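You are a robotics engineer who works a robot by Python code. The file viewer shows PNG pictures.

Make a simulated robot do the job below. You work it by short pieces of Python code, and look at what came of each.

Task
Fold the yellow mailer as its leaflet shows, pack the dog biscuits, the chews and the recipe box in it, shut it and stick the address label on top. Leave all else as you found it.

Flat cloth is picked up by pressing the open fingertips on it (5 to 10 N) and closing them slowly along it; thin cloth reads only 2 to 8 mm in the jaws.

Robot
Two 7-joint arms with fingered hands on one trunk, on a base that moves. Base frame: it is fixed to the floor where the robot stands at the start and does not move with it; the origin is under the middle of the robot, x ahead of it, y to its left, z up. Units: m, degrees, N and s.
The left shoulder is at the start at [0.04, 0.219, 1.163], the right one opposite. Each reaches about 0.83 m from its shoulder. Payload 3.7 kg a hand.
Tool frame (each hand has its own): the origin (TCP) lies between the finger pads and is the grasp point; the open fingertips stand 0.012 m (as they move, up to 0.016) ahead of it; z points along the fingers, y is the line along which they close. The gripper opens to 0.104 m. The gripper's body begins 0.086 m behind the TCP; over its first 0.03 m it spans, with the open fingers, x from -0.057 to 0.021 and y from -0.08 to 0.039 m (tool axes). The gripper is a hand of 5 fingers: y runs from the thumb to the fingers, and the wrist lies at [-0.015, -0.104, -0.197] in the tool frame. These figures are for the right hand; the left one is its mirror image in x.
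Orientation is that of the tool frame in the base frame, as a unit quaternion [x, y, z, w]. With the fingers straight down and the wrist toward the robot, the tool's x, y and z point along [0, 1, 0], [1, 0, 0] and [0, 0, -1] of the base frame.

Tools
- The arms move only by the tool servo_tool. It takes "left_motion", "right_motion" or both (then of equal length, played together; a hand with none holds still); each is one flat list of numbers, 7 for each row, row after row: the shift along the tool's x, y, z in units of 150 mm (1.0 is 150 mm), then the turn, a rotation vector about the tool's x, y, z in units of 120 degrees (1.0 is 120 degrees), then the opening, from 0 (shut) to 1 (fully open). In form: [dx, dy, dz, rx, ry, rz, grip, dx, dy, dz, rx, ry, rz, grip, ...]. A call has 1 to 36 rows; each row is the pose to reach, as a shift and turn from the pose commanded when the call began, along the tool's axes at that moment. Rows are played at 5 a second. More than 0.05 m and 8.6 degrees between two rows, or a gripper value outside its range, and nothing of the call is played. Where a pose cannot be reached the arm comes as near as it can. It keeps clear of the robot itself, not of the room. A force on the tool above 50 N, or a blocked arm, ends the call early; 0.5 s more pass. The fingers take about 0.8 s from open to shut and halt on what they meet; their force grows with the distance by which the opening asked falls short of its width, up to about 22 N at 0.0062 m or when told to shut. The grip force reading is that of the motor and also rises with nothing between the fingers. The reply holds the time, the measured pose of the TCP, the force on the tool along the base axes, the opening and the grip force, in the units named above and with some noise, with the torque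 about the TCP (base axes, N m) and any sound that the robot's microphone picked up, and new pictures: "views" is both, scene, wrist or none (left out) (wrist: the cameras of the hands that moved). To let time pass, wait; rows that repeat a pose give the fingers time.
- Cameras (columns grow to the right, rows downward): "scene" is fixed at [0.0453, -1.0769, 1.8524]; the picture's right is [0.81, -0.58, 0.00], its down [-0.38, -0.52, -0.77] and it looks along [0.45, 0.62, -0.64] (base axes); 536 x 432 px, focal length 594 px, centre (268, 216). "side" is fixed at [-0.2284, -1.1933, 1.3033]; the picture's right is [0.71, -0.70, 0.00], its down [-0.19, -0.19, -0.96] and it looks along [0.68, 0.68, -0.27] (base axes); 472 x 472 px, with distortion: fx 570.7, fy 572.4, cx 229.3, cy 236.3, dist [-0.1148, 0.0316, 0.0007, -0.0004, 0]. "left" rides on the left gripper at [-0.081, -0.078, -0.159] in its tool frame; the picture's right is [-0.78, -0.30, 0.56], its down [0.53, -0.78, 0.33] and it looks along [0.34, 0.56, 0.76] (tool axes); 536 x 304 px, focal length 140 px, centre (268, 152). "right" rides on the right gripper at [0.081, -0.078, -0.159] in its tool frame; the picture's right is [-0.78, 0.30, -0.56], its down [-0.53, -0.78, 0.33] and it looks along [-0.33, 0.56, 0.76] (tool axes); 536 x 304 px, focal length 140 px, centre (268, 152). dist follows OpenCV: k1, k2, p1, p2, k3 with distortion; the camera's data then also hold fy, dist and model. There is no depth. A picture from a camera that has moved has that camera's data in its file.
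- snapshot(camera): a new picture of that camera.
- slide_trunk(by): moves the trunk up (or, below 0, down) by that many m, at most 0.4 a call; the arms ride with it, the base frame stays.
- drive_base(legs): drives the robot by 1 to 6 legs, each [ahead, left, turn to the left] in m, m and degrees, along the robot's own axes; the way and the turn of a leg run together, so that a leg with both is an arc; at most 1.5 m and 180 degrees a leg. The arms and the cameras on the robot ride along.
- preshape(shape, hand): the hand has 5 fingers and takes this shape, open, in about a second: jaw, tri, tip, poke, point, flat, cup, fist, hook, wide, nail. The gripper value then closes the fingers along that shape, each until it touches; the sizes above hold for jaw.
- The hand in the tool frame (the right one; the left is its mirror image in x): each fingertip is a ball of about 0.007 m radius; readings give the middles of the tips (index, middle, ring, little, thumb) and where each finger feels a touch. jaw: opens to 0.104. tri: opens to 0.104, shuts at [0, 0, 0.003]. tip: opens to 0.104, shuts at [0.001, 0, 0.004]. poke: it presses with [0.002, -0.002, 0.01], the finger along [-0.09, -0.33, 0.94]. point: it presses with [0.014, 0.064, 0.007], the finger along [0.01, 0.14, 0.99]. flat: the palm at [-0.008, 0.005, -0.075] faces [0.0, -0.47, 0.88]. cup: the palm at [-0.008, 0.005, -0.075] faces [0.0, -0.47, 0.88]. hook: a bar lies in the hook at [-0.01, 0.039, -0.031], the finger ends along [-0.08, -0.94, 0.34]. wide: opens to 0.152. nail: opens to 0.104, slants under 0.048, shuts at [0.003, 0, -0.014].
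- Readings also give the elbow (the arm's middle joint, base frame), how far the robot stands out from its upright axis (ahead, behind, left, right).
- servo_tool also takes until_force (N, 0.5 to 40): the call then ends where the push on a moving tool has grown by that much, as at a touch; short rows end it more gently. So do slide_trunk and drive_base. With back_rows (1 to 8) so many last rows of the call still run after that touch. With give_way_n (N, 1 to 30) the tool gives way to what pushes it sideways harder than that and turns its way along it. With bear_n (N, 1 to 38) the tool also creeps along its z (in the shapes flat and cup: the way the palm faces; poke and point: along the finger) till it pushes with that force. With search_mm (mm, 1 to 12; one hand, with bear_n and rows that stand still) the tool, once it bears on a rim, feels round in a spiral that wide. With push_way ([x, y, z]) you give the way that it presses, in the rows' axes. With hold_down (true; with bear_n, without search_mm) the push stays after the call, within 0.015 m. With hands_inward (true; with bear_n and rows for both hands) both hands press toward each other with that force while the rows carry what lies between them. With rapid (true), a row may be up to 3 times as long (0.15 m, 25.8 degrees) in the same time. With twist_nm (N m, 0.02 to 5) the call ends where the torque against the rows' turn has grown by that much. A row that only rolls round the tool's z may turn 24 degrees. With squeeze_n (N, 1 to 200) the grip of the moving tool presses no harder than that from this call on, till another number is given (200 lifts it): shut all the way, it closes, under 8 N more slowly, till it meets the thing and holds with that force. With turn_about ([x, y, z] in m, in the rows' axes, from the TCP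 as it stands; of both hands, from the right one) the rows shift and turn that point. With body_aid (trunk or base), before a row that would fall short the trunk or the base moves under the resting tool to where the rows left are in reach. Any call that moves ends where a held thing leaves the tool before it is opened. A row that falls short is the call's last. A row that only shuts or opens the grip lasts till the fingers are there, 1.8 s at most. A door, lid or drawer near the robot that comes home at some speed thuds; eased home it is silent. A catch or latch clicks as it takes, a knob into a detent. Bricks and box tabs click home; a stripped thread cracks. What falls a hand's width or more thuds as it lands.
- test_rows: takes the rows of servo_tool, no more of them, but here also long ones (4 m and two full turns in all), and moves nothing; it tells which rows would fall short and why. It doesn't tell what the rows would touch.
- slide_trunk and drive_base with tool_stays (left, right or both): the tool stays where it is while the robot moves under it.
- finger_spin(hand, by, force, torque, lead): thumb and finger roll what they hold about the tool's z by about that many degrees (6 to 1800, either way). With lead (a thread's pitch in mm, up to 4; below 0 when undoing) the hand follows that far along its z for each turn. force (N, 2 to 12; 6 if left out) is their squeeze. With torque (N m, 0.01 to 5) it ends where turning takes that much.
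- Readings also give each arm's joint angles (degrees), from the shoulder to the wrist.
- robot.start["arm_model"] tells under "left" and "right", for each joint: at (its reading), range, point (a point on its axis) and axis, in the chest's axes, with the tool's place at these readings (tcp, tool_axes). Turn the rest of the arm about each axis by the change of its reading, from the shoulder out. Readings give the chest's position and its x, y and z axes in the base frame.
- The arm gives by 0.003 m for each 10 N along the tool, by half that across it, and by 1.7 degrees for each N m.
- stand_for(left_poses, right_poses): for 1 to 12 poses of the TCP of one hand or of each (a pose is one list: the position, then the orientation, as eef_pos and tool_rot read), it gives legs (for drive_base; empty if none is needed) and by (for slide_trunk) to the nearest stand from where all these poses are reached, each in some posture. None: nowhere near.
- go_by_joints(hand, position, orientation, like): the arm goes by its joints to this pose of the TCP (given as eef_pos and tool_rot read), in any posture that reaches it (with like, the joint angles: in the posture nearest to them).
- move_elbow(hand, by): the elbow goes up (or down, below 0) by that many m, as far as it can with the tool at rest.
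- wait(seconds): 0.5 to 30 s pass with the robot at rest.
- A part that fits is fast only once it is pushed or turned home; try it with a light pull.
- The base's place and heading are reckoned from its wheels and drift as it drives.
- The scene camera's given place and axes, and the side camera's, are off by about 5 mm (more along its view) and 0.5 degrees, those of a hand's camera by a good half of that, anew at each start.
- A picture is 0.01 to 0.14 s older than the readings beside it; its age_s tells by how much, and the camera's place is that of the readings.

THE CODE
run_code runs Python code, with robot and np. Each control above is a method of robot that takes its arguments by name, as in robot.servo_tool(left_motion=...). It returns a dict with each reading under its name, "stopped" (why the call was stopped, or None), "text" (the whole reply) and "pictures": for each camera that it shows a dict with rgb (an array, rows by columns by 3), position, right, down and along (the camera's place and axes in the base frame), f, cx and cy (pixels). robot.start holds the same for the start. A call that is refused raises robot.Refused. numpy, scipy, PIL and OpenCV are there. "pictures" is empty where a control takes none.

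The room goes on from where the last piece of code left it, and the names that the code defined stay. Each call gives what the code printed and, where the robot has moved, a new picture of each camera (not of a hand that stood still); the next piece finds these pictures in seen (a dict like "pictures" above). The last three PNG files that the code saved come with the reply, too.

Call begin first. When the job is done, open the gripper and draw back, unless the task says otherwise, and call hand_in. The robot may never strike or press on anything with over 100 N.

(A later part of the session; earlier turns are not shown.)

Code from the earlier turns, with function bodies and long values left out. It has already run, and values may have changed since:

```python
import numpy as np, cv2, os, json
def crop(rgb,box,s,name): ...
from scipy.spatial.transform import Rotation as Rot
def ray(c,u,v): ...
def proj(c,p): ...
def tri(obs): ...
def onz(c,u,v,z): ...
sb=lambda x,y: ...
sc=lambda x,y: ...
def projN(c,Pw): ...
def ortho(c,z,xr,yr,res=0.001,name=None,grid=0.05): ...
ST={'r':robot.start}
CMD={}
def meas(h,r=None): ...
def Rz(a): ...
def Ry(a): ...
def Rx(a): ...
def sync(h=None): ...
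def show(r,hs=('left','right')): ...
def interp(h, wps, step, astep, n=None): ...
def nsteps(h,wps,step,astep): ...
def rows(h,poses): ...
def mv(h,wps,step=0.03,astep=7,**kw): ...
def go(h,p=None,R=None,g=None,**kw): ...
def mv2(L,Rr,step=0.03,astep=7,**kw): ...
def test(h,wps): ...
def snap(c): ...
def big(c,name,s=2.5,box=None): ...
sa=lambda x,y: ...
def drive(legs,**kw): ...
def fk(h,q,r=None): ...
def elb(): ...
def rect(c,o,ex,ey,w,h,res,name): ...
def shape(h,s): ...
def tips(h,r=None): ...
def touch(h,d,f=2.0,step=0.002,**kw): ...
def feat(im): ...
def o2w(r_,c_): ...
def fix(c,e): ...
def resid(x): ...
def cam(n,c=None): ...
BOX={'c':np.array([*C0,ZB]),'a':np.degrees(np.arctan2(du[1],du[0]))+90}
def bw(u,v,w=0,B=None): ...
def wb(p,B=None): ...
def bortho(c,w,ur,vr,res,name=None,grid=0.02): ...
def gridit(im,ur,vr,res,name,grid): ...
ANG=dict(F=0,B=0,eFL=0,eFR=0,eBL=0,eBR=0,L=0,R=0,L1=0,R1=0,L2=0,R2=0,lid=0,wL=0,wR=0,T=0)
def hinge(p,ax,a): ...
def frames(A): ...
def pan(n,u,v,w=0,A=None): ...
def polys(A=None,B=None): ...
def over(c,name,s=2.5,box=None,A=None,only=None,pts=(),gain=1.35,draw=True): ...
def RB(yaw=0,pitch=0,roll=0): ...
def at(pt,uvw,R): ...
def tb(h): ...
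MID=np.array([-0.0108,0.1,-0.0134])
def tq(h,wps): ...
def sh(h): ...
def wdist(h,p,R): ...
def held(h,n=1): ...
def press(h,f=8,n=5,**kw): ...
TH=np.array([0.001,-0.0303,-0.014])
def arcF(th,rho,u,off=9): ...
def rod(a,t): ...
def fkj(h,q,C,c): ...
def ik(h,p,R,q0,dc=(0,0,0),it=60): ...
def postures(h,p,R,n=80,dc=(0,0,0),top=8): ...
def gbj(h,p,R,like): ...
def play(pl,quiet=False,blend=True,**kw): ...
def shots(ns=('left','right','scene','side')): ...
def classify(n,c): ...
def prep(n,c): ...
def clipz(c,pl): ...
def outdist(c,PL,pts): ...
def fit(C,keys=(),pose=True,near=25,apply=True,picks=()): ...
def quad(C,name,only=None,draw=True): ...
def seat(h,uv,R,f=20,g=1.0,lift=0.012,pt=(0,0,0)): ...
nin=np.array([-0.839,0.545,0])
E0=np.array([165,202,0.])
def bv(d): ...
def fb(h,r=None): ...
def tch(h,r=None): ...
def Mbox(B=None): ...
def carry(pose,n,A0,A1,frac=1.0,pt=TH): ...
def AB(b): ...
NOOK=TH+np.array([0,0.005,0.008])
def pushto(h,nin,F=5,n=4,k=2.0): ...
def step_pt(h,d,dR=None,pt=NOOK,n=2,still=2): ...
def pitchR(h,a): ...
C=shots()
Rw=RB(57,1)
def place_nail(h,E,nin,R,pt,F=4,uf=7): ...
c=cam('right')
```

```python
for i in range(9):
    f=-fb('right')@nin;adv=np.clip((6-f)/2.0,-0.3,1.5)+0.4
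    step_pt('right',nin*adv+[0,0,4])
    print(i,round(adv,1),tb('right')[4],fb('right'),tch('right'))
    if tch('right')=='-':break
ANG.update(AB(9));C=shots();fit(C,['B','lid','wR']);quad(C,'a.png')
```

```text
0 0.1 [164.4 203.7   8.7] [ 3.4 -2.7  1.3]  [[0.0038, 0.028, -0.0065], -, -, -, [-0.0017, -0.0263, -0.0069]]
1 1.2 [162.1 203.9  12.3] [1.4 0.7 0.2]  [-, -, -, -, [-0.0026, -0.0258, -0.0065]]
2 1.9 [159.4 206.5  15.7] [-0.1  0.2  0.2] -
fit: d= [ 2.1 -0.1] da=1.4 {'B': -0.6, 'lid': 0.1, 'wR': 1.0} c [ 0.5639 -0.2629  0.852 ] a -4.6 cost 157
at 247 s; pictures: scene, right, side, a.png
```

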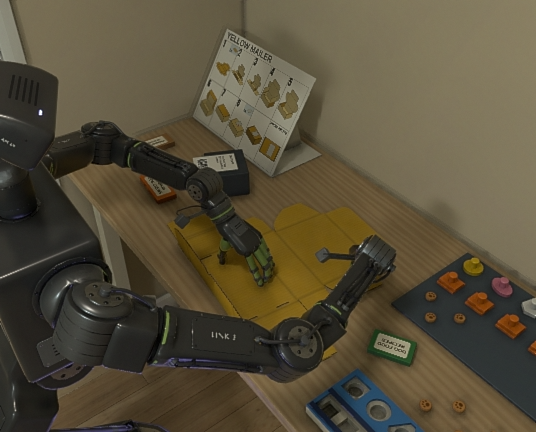

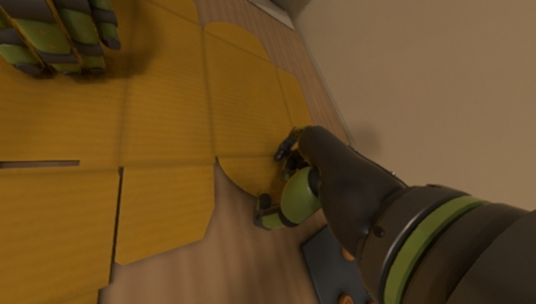

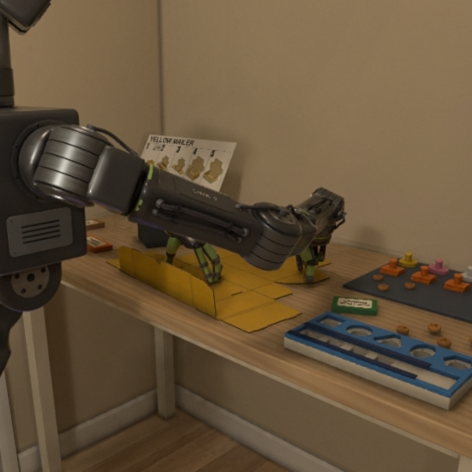

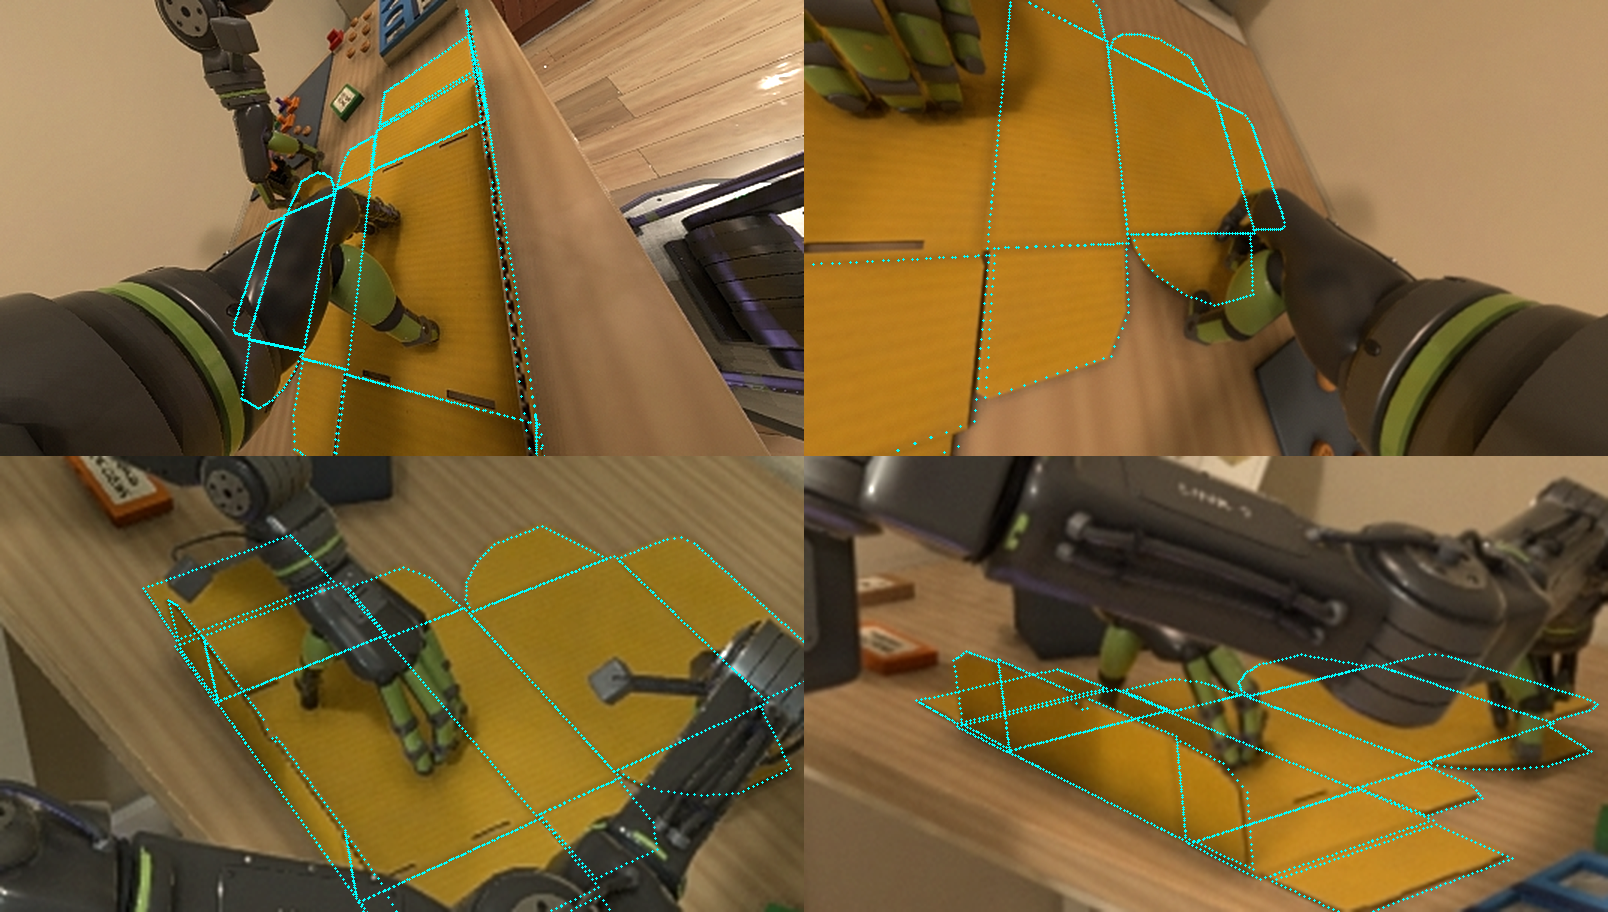

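```python
ANG.update(B=0,lid=0,wR=0,tilt=0)
_frames=frames
def frames(A):
    T=_frames(A);T0=hinge((0,-77),(1,0,0),A.get('tilt',0))
    return {k:T0@v for k,v in T.items()}
w=[(CMD['right'][0]+[0,0,0.04],None),(at([0,0,0],(300,120,110),RB(60,10)),RB(60,10))];print(tq('right',w));mv('right',w,views='none',quiet=True)
shape('right','flat')
sync('left');mv('left',[(CMD['left'][0]+[0,0,0.02],None),(at([0,0,0],(-30,10,125),RB(-60)),RB(-60))],step=0.02,views='none',quiet=True);sync('left')
C=shots();fit(C,['F'])
Z3=np.zeros(3)
def fw(th,rho,u): t=np.radians(th);return (u,-77-rho*np.cos(t),rho*np.sin(t))
for u,p0,p1 in((-60,0,25),(-60,-5,15),(-80,0,20)):
    w=[(at(Z3,(u,-80,125),RB(0,p0)),RB(0,p0),0.5),(at(Z3,fw(85,58,u),RB(0,p0)),RB(0,p0)),(at(Z3,fw(50,56,u),RB(0,p1)),RB(0,p1))]
    print(u,p0,p1,tq('left',w))
for yw in(60,75):
    R=RB(yw,20);w=[(at(MID,(230,170,45),R),R),(at(MID,(115,215,45),R),R)];print(yw,tq('right',w),wdist('right',*w[1]))
```

```text
every row is in reach
flat 0.096 [[0.0107, 0.0929, -0.0213], [-0.0109, 0.1, -0.0116], [-0.0357, 0.0894, -0.0162], [-0.0541, 0.0648, -0.0275], [0.0495, 0.0513, -0.0457]]
OFF TARGET left [  1.1967  -0.3149 -10.2   ] 1.1506664849416726
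fit: d= [-0.4  1.2] da=-0.1 {'F': 84.8} c [ 0.5635 -0.2617  0.852 ] a -4.8 cost 135
-60 0 25 left hand would fall short: row 3 (row 3: joint 4 at its end (1 is at the shoulder); short by 0.014 m and 10.0 degrees; the last pose is in reach with the trunk moved by -0.35 m; with body_aid the robot looks for a place from which the rows are in reach)
-60 -5 15 left hand would fall short: row 3 (row 3: joint 4 at its end (1 is at the shoulder); short by 0.007 m and 3.0 degrees; the last pose is in reach with the trunk moved by -0.3 m; with body_aid the robot looks for a place from which the rows are in reach)
-80 0 20 left hand would fall short: row 3 (row 3: joint 4 at its end (1 is at the shoulder); short by 0.02 m and 12.0 degrees; the last pose is in reach with the trunk moved by -0.35 m; with body_aid the robot looks for a place from which the rows are in reach)
60 every row is in reach 0.5068255609529629
75 every row is in reach 0.5682730390877809
at 254 s; pictures: scene, right, left, side
```

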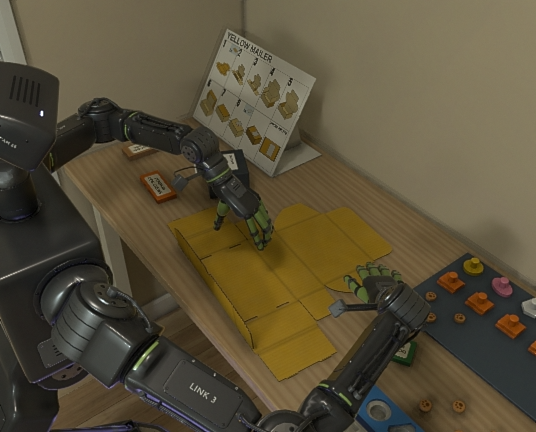

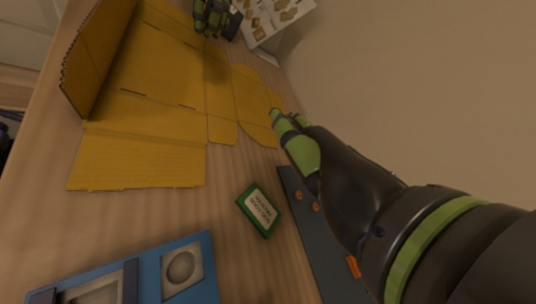

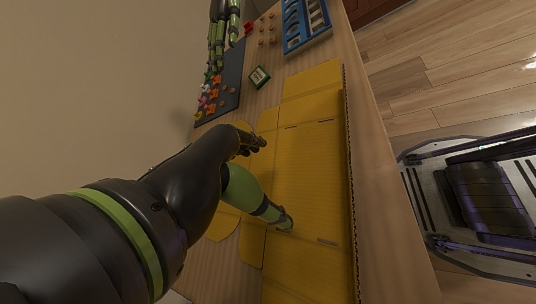

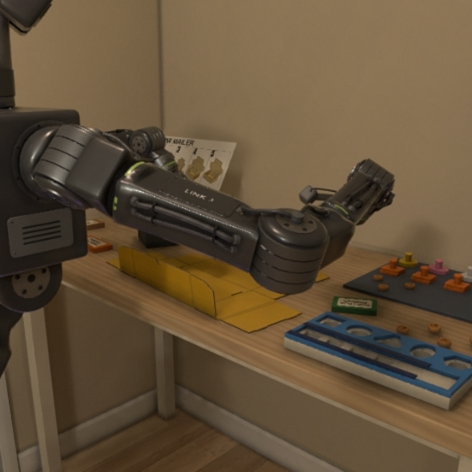

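```python
r=drive([[-0.04,0,0]],tool_stays='both')
for u,p0,p1 in((-50,0,25),(-50,-5,15),(-30,0,20),(55,0,20)):
    w=[(at(Z3,(u,-80,125),RB(0,p0)),RB(0,p0),0.5),(at(Z3,fw(85,58,u),RB(0,p0)),RB(0,p0)),(at(Z3,fw(50,56,u),RB(0,p1)),RB(0,p1))]
    print(u,p0,p1,tq('left',w))
for yw in(60,70):
    R=RB(yw,20);w=[(at(MID,(230,170,45),R),R),(at(MID,(115,215,45),R),R)];print(yw,tq('right',w),wdist('right',*w[1]))
C=shots();fit({k:C[k] for k in('scene','side')},['F'],apply=False);fit({k:C[k] for k in('left','right')},['F'])
```

```text
t=255.5 stop=None
 l p=[ 0.5772 -0.235   0.9642] dp=[0. 0. 0.] dA=0.0 F=[-0.4, 0.7, 0.3] T=[0.01, 0.02, 0.0] w=0.1034 gf=0.1
 r p=[ 0.6604 -0.5705  0.9572] dp=[0. 0. 0.] dA=0.0 F=[0.1, -0.2, 0.0] T=[-0.02, 0.0, 0.02] w=0.0960 gf=0.1
[0.0945, -0.2588, 0.2] [0.663, 0.327, 0.444, 0.542] elbows [0.3988, 0.1178, 1.129] [0.3048, -0.7252, 1.089]
-50 0 25 every row is in reach
-50 -5 15 every row is in reach
-30 0 20 every row is in reach
55 0 20 every row is in reach
60 every row is in reach 0.5417912474324278
70 every row is in reach 0.5824520323262992
fit: d= [-0.2  1.3] da=-0.1 {'F': 83.5} c [ 0.5634 -0.2604  0.852 ] a -4.9 cost 94
fit: d= [ 1.7 -0.3] da=0.1 {'F': 84.8} c [ 0.5653 -0.262   0.852 ] a -4.7 cost 66
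at 256 s; pictures: scene, side
```

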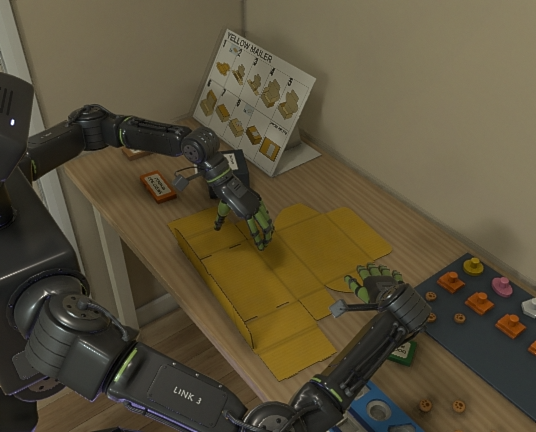

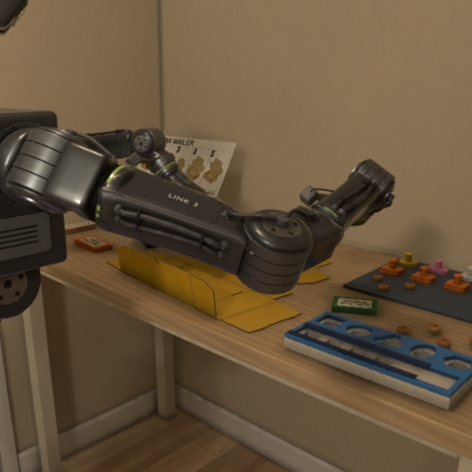

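```python
U=-30
R=RB(0,3)
mv('left',[(at(Z3,(-30,-10,130),RB(-40)),RB(-40),0.45),(at(Z3,(U,-86,120),R),R,0.45)],views='none',quiet=True)
p=np.array(fw(85,56,U))+[0,-1,0]
mv('left',[(at(Z3,p,R),R,0.45)],step=0.015,views='none',quiet=True)
r=mv('left',[(None,None,0.2),(None,None,0.0),(None,None,0.0)],squeeze_n=15,views='none');print(tb('left'));elb()
C=shots();fit(C,['F']);quad(C,'a.png')
```

```text
t=261.6 stop=None
 l p=[ 0.4828 -0.2248  0.9075] dp=[-0.9  0.1  0.1] dA=0.4 F=[0.8, 0.1, 1.1] T=[0.01, -0.05, -0.07] w=0.0000 gf=15.0
  | left_touch: [[-0.0057, 0.0018, 0.0041], [0.0111, 0.0016, 0.0048], [0.0281, -0.0004, 0.0013], -, [-0.0001, -0.0021, 0.0022]]
  | left joints allow a turn about the tool's z of: [250.0, -80.0]
[[-24.8 -80.   51.4]
 [-41.7 -78.2  51.6]
 [-58.3 -80.4  54.7]
 [-72.6 -81.9  67.7]
 [-30.6 -92.2  52.4]]
 elbows [0.4009, 0.0918, 1.0839] [0.3048, -0.7252, 1.089] 
 qL [69.8, 27.9, -89.5, 129.3, 30.4, -96.9, 91.5] qR [56.4, 53.9, -43.7, 74.6, 99.8, -68.2, -48.3] trunk [-0.422, 0.05]
fit: d= [-0.7  3.5] da=2.2 {'F': 82.7} c [ 0.5645 -0.2585  0.852 ] a -2.6 cost 189
at 262 s; pictures: scene, left, side, a.png
```

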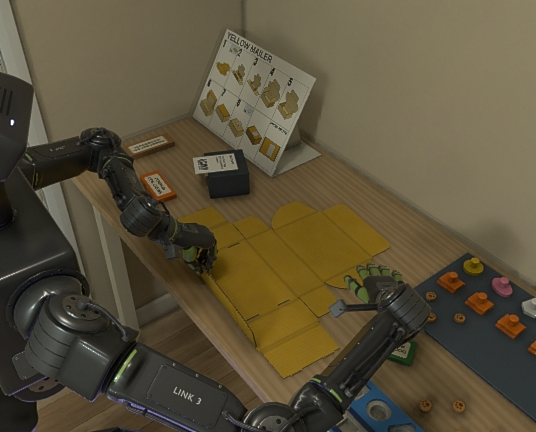

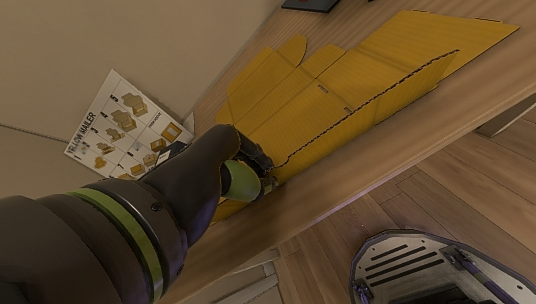

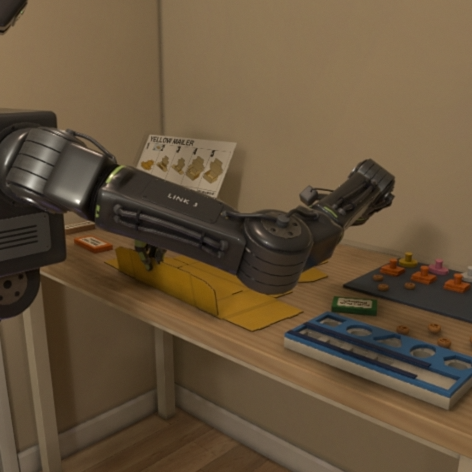

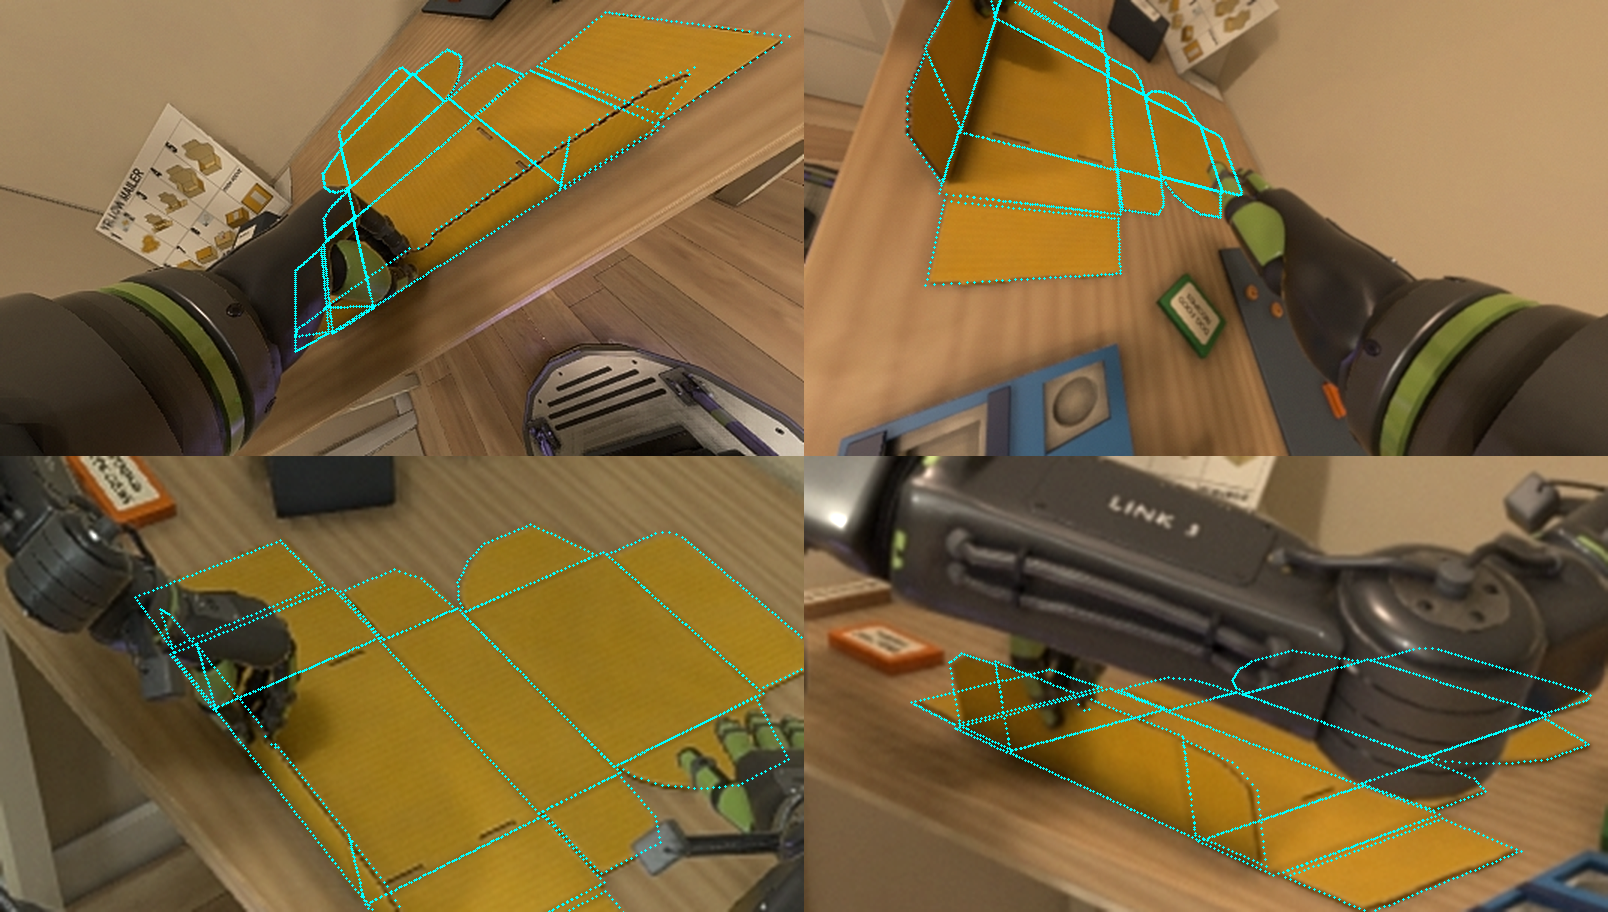

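```python
def rot_about(pose,c_uvw,axis_box,deg,frac=1.0,pt=Z3,dr=0):
    p,R=pose;c=bw(*(np.array(c_uvw)/1000));ax=bv(axis_box);x=p+R.apply(pt)-c
    xr=x-ax*(x@ax);x=x+xr/np.linalg.norm(xr)*dr/1000
    x=Rot.from_rotvec(ax*np.radians(deg)).apply(x)+c;R2=Rot.from_rotvec(ax*np.radians(deg*frac))*R
    return x-R2.apply(pt),R2
step_pt('left',[0,0,-2.5],pt=Z3);print(fb('left'))
PL0=CMD['left']
for a0,a1 in((0,18),(18,34)):
    w=[rot_about(PL0,(0,-77,-1),(1,0,0),a,0.65) for a in np.linspace(a0,a1,5)[1:]]
    r=mv('left',w+[(None,None)]*2,step=0.004,views='none',until_force=12,blend=False);print(fb('left'))
ANG.update(tilt=18,F=68,B=-4,lid=-2);C=shots();fit(C,['F','tilt','B']);quad(C,'a.png')
```

```text
[-0.7 -0.2  3.1]
t=264.8 stop=None
 l p=[ 0.469  -0.2246  0.9034] dp=[ 1.7 -0.4  2.7] dA=0.5 F=[1.4, -0.4, 2.7] T=[-0.01, -0.01, -0.04] w=0.0000 gf=15.0
  | left_touch: [[-0.0047, 0.0028, 0.0053], [0.0098, 0.0011, 0.0054], [0.0279, -0.0015, 0.0012], -, [0.0001, -0.0021, 0.0022]]
  | left joints allow a turn about the tool's z of: [90.0, -50.0]
[0.3 1.4 2.7]
t=266.2 stop=None
 l p=[ 0.4561 -0.2226  0.8958] dp=[1.6 1.  3. ] dA=0.2 F=[0.7, -1.3, 4.8] T=[0.06, -0.06, -0.1] w=0.0000 gf=15.2
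  | left_touch: [[-0.0059, 0.0023, 0.0052], [0.0101, 0.0008, 0.0054], [0.0276, -0.0011, 0.0013], -, [-0.0006, -0.0016, 0.0017]]
  | left joints allow a turn about the tool's z of: [110.0, -10.0]
[1.3 0.8 4.8]
fit: d= [-1.9  2.2] da=1.6 {'F': 53.8, 'tilt': -0.1, 'B': 1.0} c [ 0.5626 -0.2563  0.852 ] a -1.0 cost 835
at 266 s; pictures: scene, left, side, a.png
```

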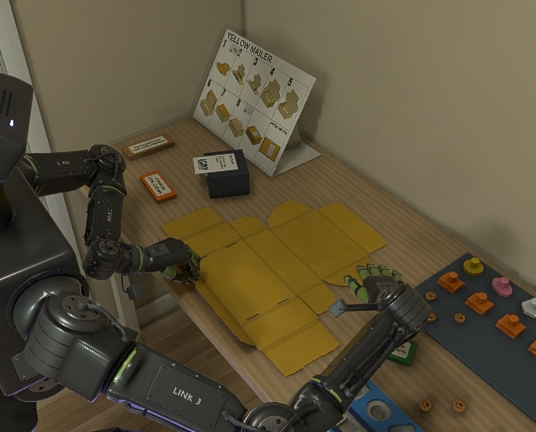

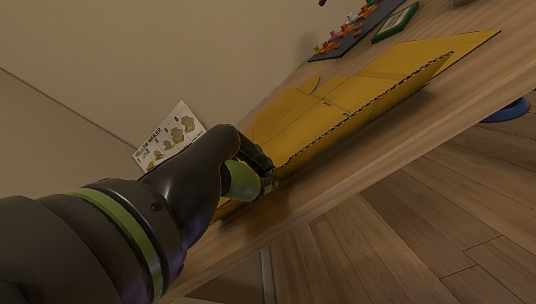

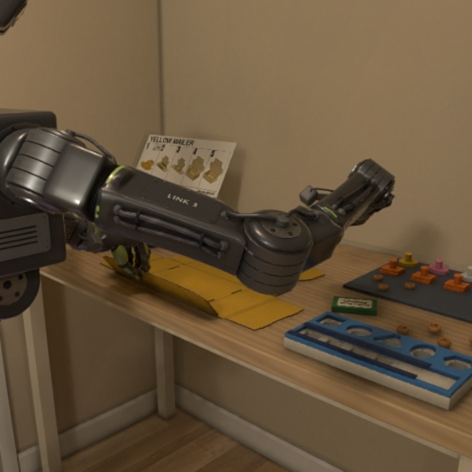

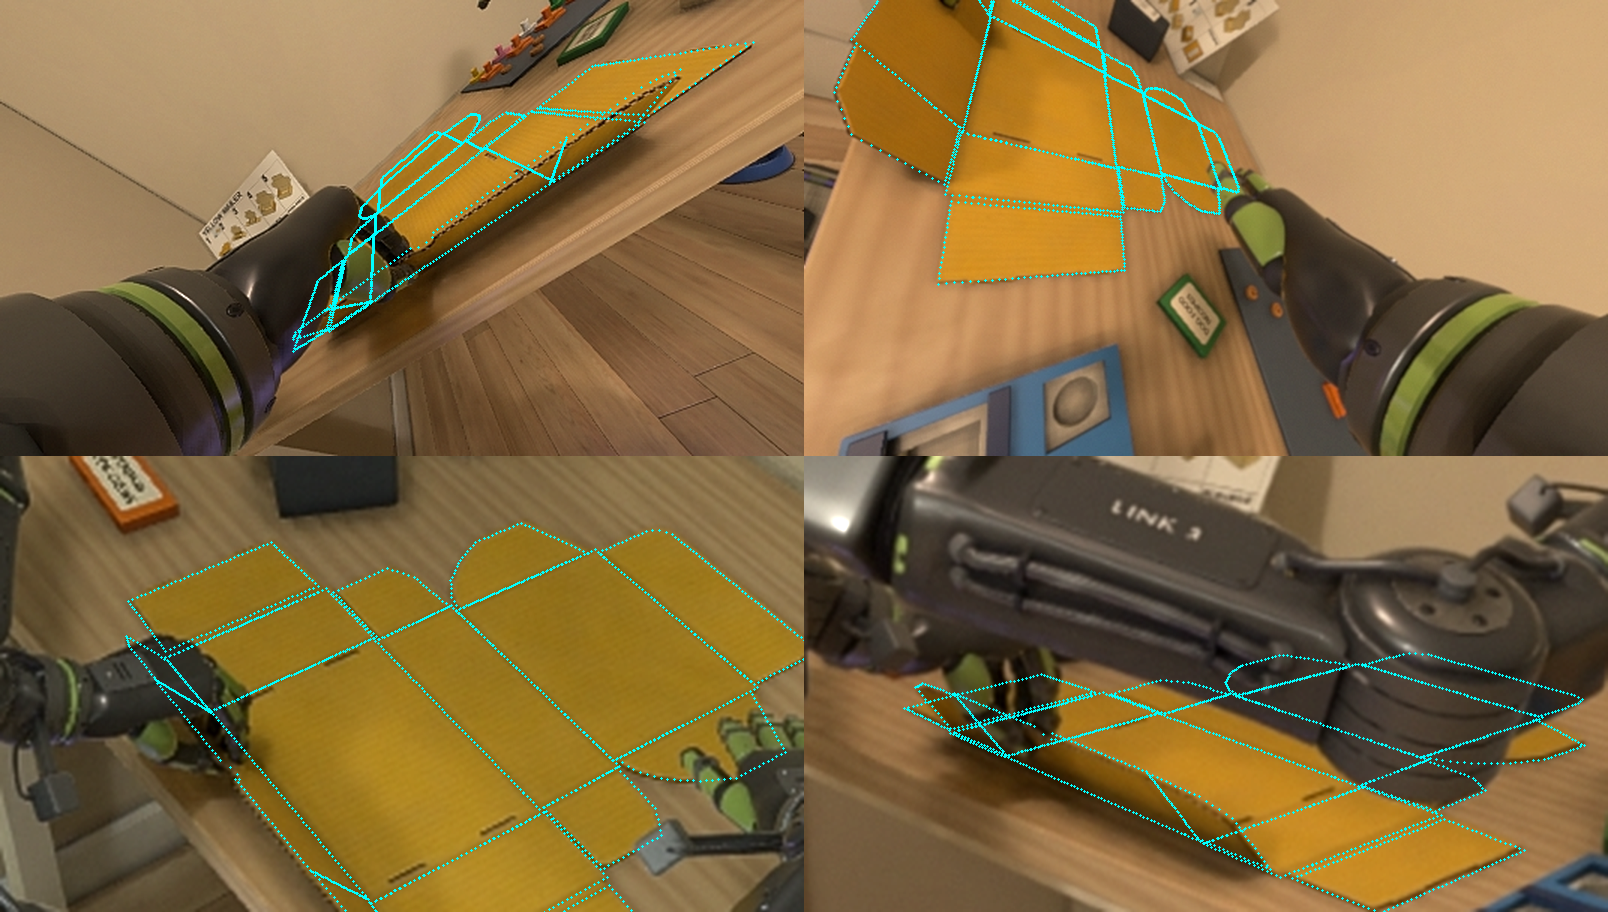

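```python
ANG.update(tilt=0,B=0,lid=0)
w=[rot_about(PL0,(0,-77,-1),(1,0,0),a,0.65,dr=-1.0) for a in np.linspace(34,-4,9)[1:]]
r=mv('left',w+[(None,None,0.0)]*2,step=0.004,views='none',until_force=12,blend=False,squeeze_n=22);print(fb('left'))
ANG.update(F=86);C=shots();fit(C,['F'])
def meanF(h,s=1.5):
    r=robot.wait(seconds=s);ST['r']=r;return fb(h),np.array(r[h+'_ft_torque'])
step_pt('left',[0,0,20],pt=Z3,n=4);print(meanF('left',3))
C=shots();quad(C,'a.png')
```

```text
t=270.0 stop=None
 l p=[ 0.4875 -0.2253  0.9072] dp=[ 0.  -0.4  3.2] dA=0.3 F=[-0.5, 1.8, 3.9] T=[0.08, -0.03, 0.07] w=0.0000 gf=22.5
  | left_touch: [[-0.0124, 0.0006, 0.0039], [0.0101, -0.0019, 0.0038], [0.0263, -0.0026, 0.0005], -, [-0.0027, -0.0028, 0.0035]]
  | left joints allow a turn about the tool's z of: [250.0, -80.0]
[-1.8 -0.5  3.9]
fit: d= [ 1.3 -2.8] da=0.4 {'F': 87.0} c [ 0.564  -0.2591  0.852 ] a -0.5 cost 142
(array([-0.2, -0.6,  0.3]), array([ 0.01, -0.07,  0.01]))
at 275 s; pictures: scene, left, side, a.png
```

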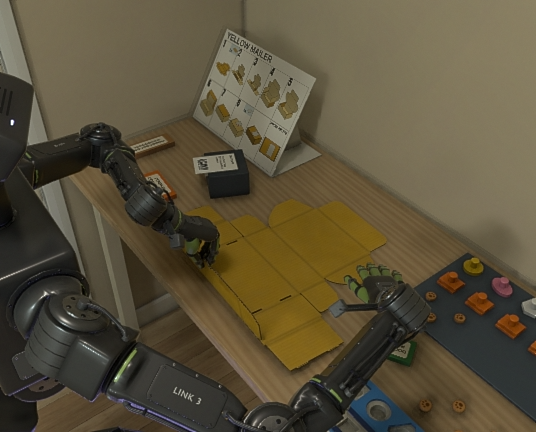

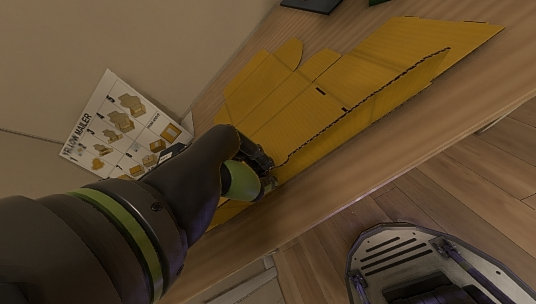

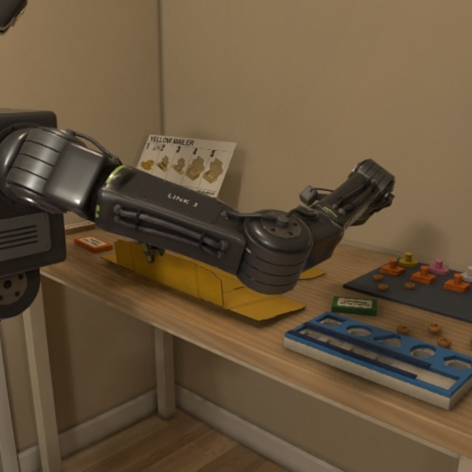

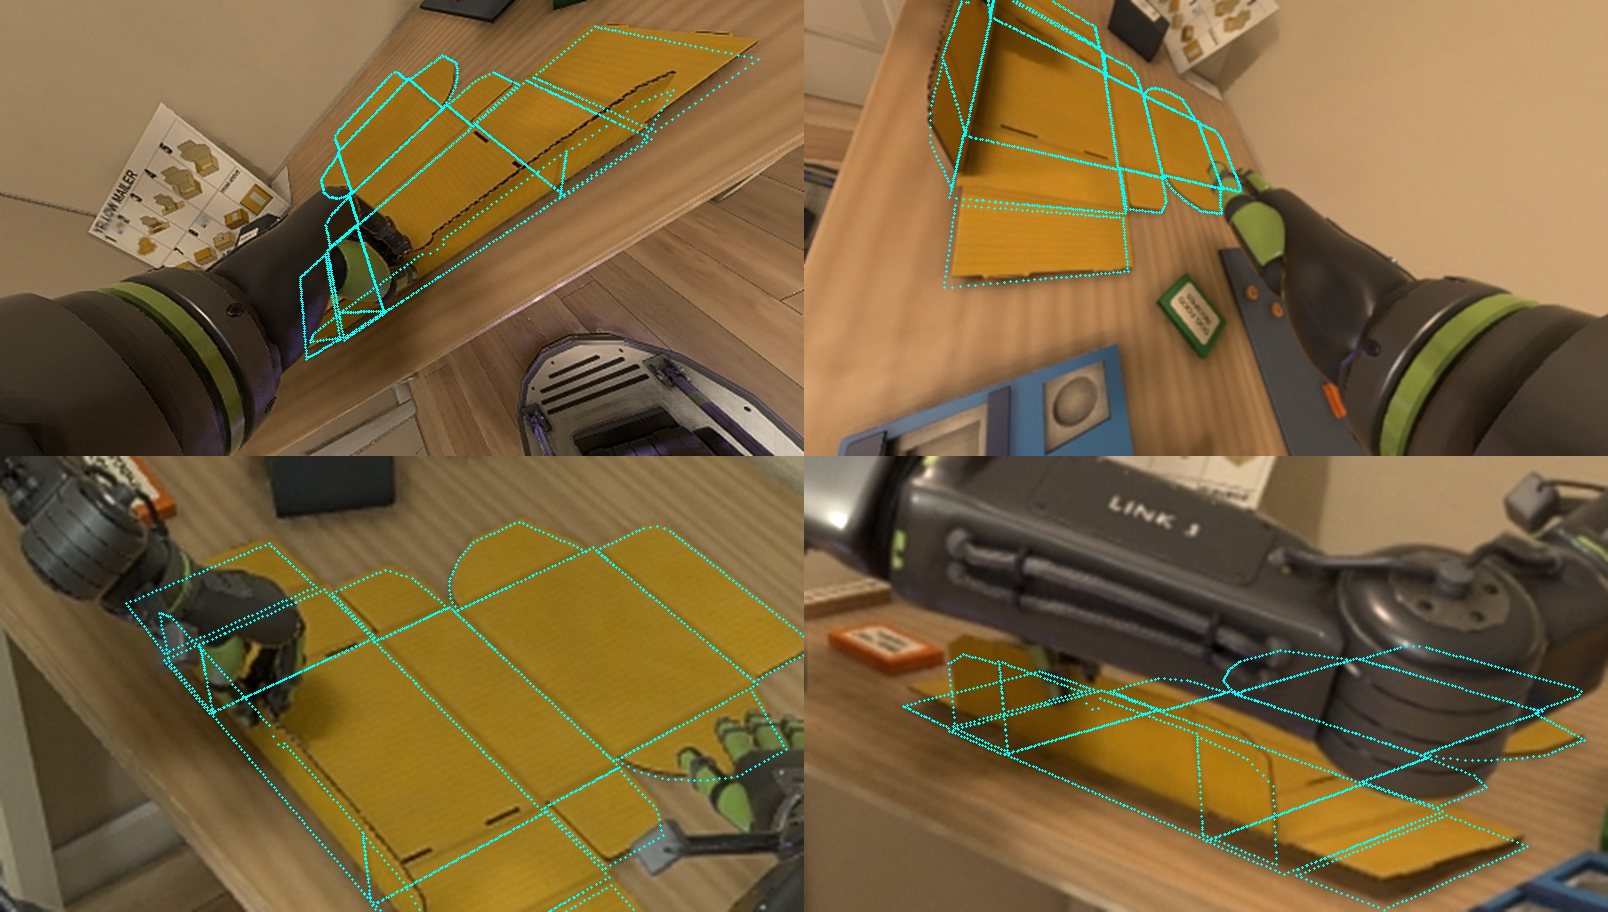

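```python
def frames(A):
    T=_frames(A);T0=hinge((0,0),(0,-1,0),A.get('roll',0))@hinge((0,-77),(1,0,0),A.get('tilt',0));T0[2,3]+=A.get('dz',0)/1000
    return {k:T0@v for k,v in T.items()}
ANG.update(roll=0,dz=0)
R=RB(62,20);w=[(at(MID,(290,190,90),R),R)];print(tq('right',w));mv('right',w,views='none',quiet=True)
# drag and turn
p,Ra=CMD['left'];dp=np.array([-0.03,0.008,0]);dR=Rz(-6)
w1=(p+dp,dR*Ra)
Bn={'c':p+dp+dR.apply(BOX['c']-p),'a':BOX['a']-6};print(Bn)
mv('left',[w1],step=0.005,astep=1,views='none',blend=False,quiet=True);BOX.update(Bn)
PL1=(CMD['left'][0]-[0,0,0.017],CMD['left'][1])
axb=np.array([-181,-298,0.])/349
w=[rot_about(PL1,(-281,72,0),axb,a) for a in(5,9,13,17)]
print([np.round(wb(x[0])*1000) for x in w],tq('left',w))
```

```text
every row is in reach
{'c': array([ 0.53  , -0.2589,  0.852 ]), 'a': np.float64(-6.540782508190896)}
[array([-38., -74.,  80.]), array([-44., -71.,  99.]), array([-50., -67., 118.]), array([-58., -62., 137.])] every row is in reach
at 278 s; pictures: scene, right, left, side
```

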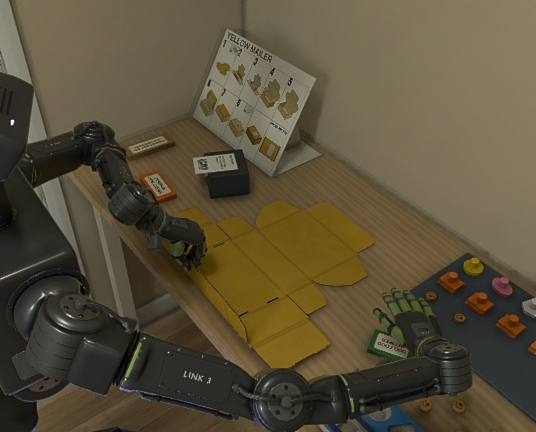

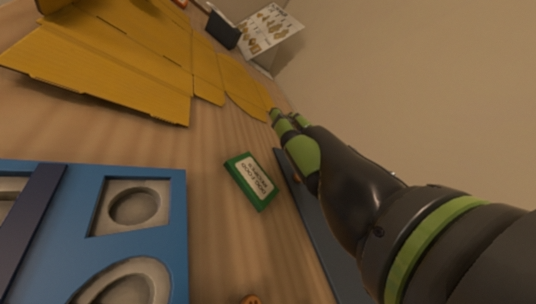

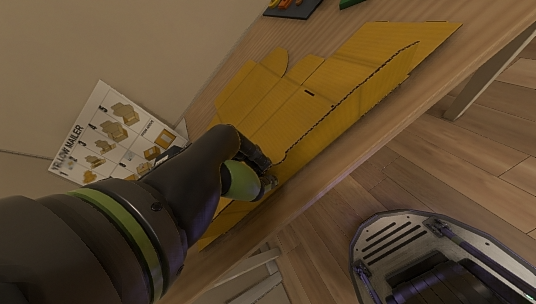

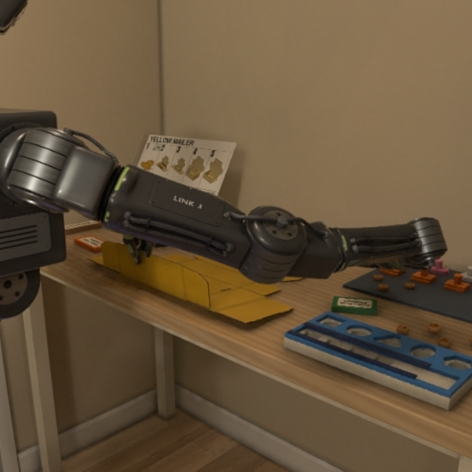

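```python
r=mv('left',w,step=0.008,astep=2,views='none',blend=False);elb()
ANG.update(roll=14.6,tilt=-11,dz=62,B=5,lid=3,L=5,F=92);BOX['c']=bw(-0.012,0.006)
C=shots();fit(C,['roll','tilt','dz','B','lid','L','F','R'],near=40);quad(C,'a.png')
for q in(('wR',175,222),('wR',175,273),('lid',107,250),('lid',60,250),('eBR',188,136),('R2',278,71)):print(q,np.round(pan(*q)*1000))
```

```text
t=281.2 stop=None
 l p=[ 0.4764 -0.1958  0.9912] dp=[ 1.4 -1.5  2.3] dA=0.1 F=[-0.2, 0.0, -0.6] T=[0.07, -0.06, 0.0] w=0.0000 gf=22.7
  | left_touch: [[-0.0044, 0.0017, 0.0035], [0.0098, 0.0002, 0.004], [0.0264, -0.0027, 0.0015], -, [0.0005, -0.002, 0.0028]]
  | left joints allow a turn about the tool's z of: [230.0, -150.0]
 elbows [0.3621, 0.1673, 1.128] [0.356, -0.6747, 1.0763] 
 qL [74.6, 44.7, -71.9, 131.5, 61.6, -81.0, 78.4] qR [60.3, 40.7, -37.8, 32.7, 109.2, -79.0, -86.5] trunk [-0.422, 0.05]
fit: d= [ 12.6 -13.7] da=9.1 {'roll': 1.5, 'tilt': -6.5, 'dz': 48.5, 'B': 8.3, 'lid': -10.6, 'L': 13.2, 'F': 74.7, 'R': 11.8} c [ 0.5499 -0.2614  0.852 ] a 2.6 cost 1012
('wR', 175, 222) [176. 220.  28.]
('wR', 175, 273) [176. 271.  20.]
('lid', 107, 250) [108. 248.  22.]
('lid', 60, 250) [ 61. 248.  21.]
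('eBR', 188, 136) [188. 135.  38.]
('R2', 278, 71) [274.  74.  71.]
at 281 s; pictures: scene, left, side, a.png
```

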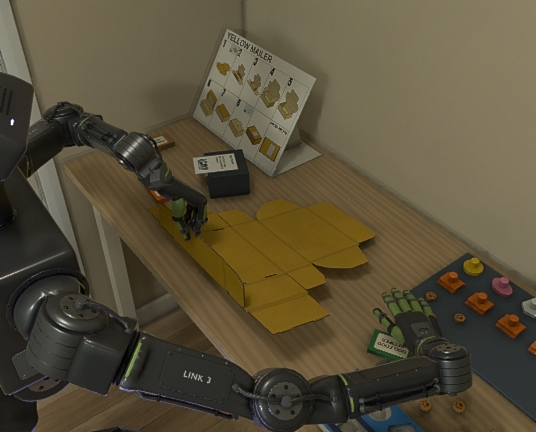

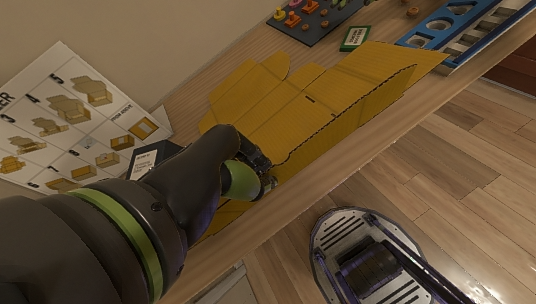

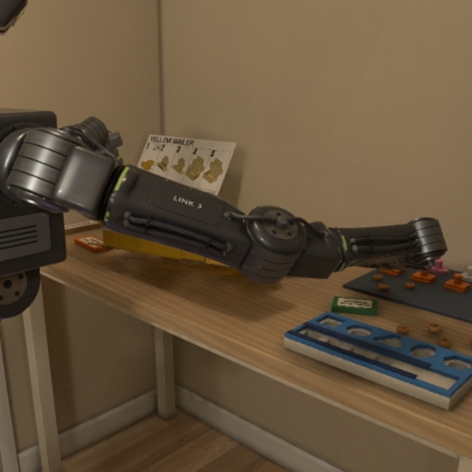

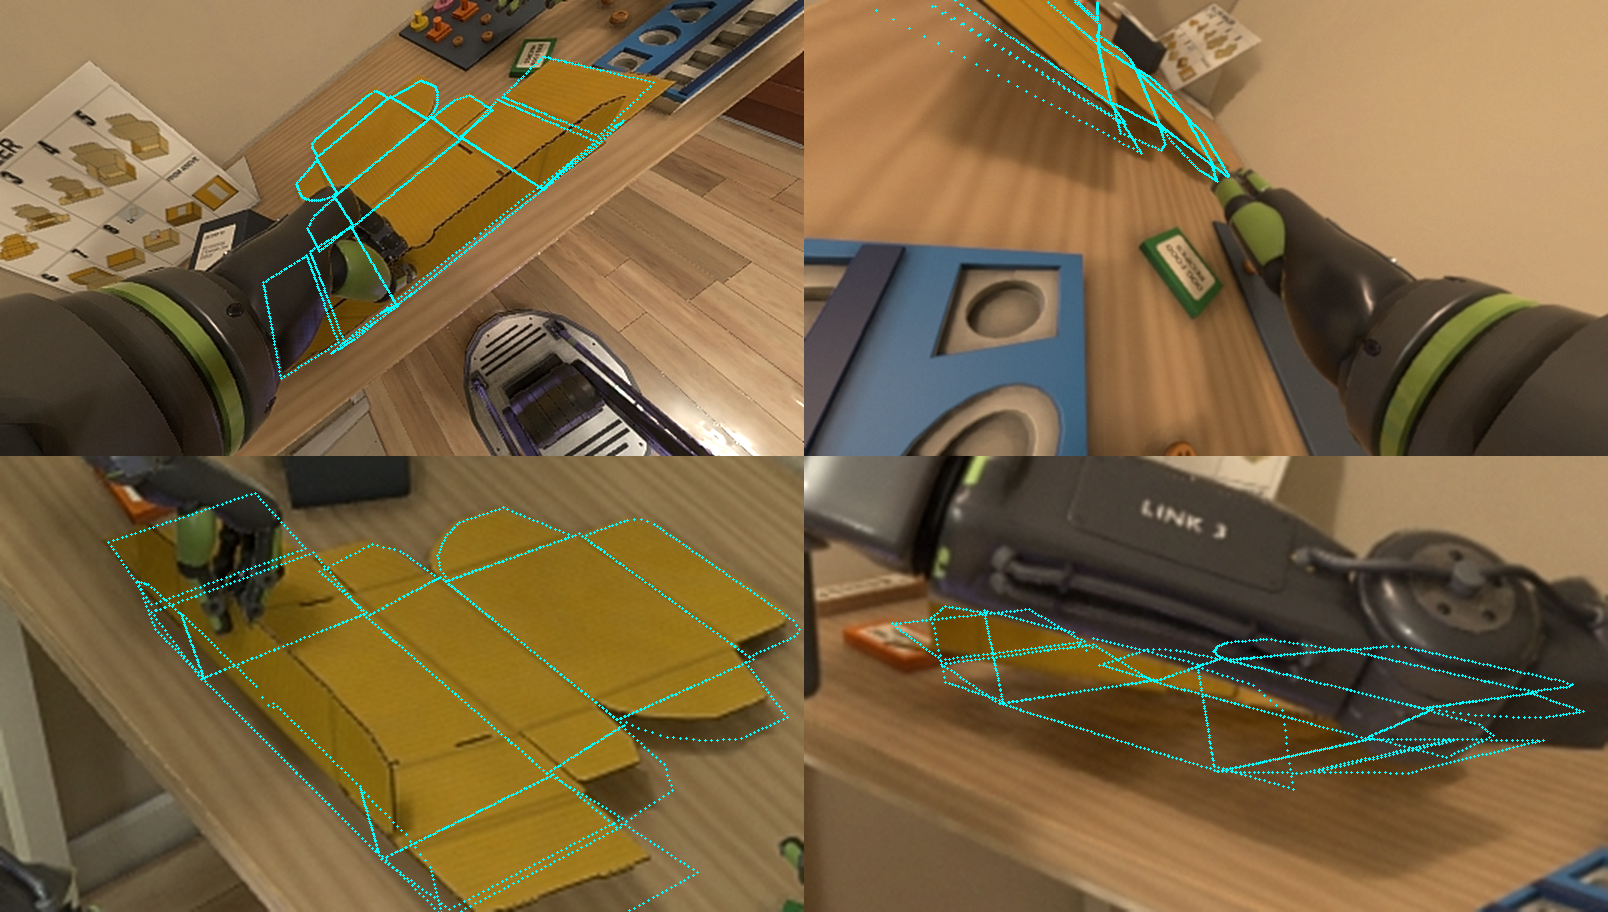

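```python
BOX.update(Bn);BOX['c']=bw(-0.008,0.006)
ANG.update(roll=7,tilt=-12,dz=88,B=5,lid=3,L=0,R=0,F=100)
pk=[('scene',(368,258),'wR',175,273),('scene',(357,267),'wR',175,222),('scene',(329,311),'R2',278,71),('scene',(274,334),'R2',278,-71),('scene',(151,209),'L2',-278,-71),('left',(449,54),'R2',278,-71)]
fit(C,['roll','tilt','dz','B','F'],near=30,picks=pk);fit(C,['roll','tilt','dz','B','lid','L','F','R'],near=30);quad(C,'a.png')
for q in(('wR',175,222),('wR',175,273),('lid',107,250),('lid',60,250),('eBR',188,136),('R2',278,71),('T',-100,370),('T',100,370),('L2',-278,71)):print(q,np.round(pan(*q)*1000))
```

```text
fit: d= [11.1 -3.7] da=8.7 {'roll': 3.1, 'tilt': -6.6, 'dz': 65.9, 'B': -4.4, 'F': 73.2} c [ 0.5479 -0.2554  0.852 ] a 2.2 cost 1497
fit: d= [ 1.9 -6. ] da=0.4 {'roll': 1.7, 'tilt': -7.3, 'dz': 48.3, 'B': 11.5, 'lid': -13.1, 'L': 14.1, 'F': 73.8, 'R': 12.1} c [ 0.5498 -0.2614  0.852 ] a 2.6 cost 887
('wR', 175, 222) [176. 220.  29.]
('wR', 175, 273) [176. 270.  21.]
('lid', 107, 250) [108. 247.  23.]
('lid', 60, 250) [ 61. 247.  21.]
('eBR', 188, 136) [188. 135.  38.]
('R2', 278, 71) [274.  74.  70.]
('T', -100, 370) [-99. 366.  -2.]
('T', 100, 370) [101. 366.   4.]
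('L2', -278, 71) [-274.   75.   60.]
at 281 s; pictures: a.png
```

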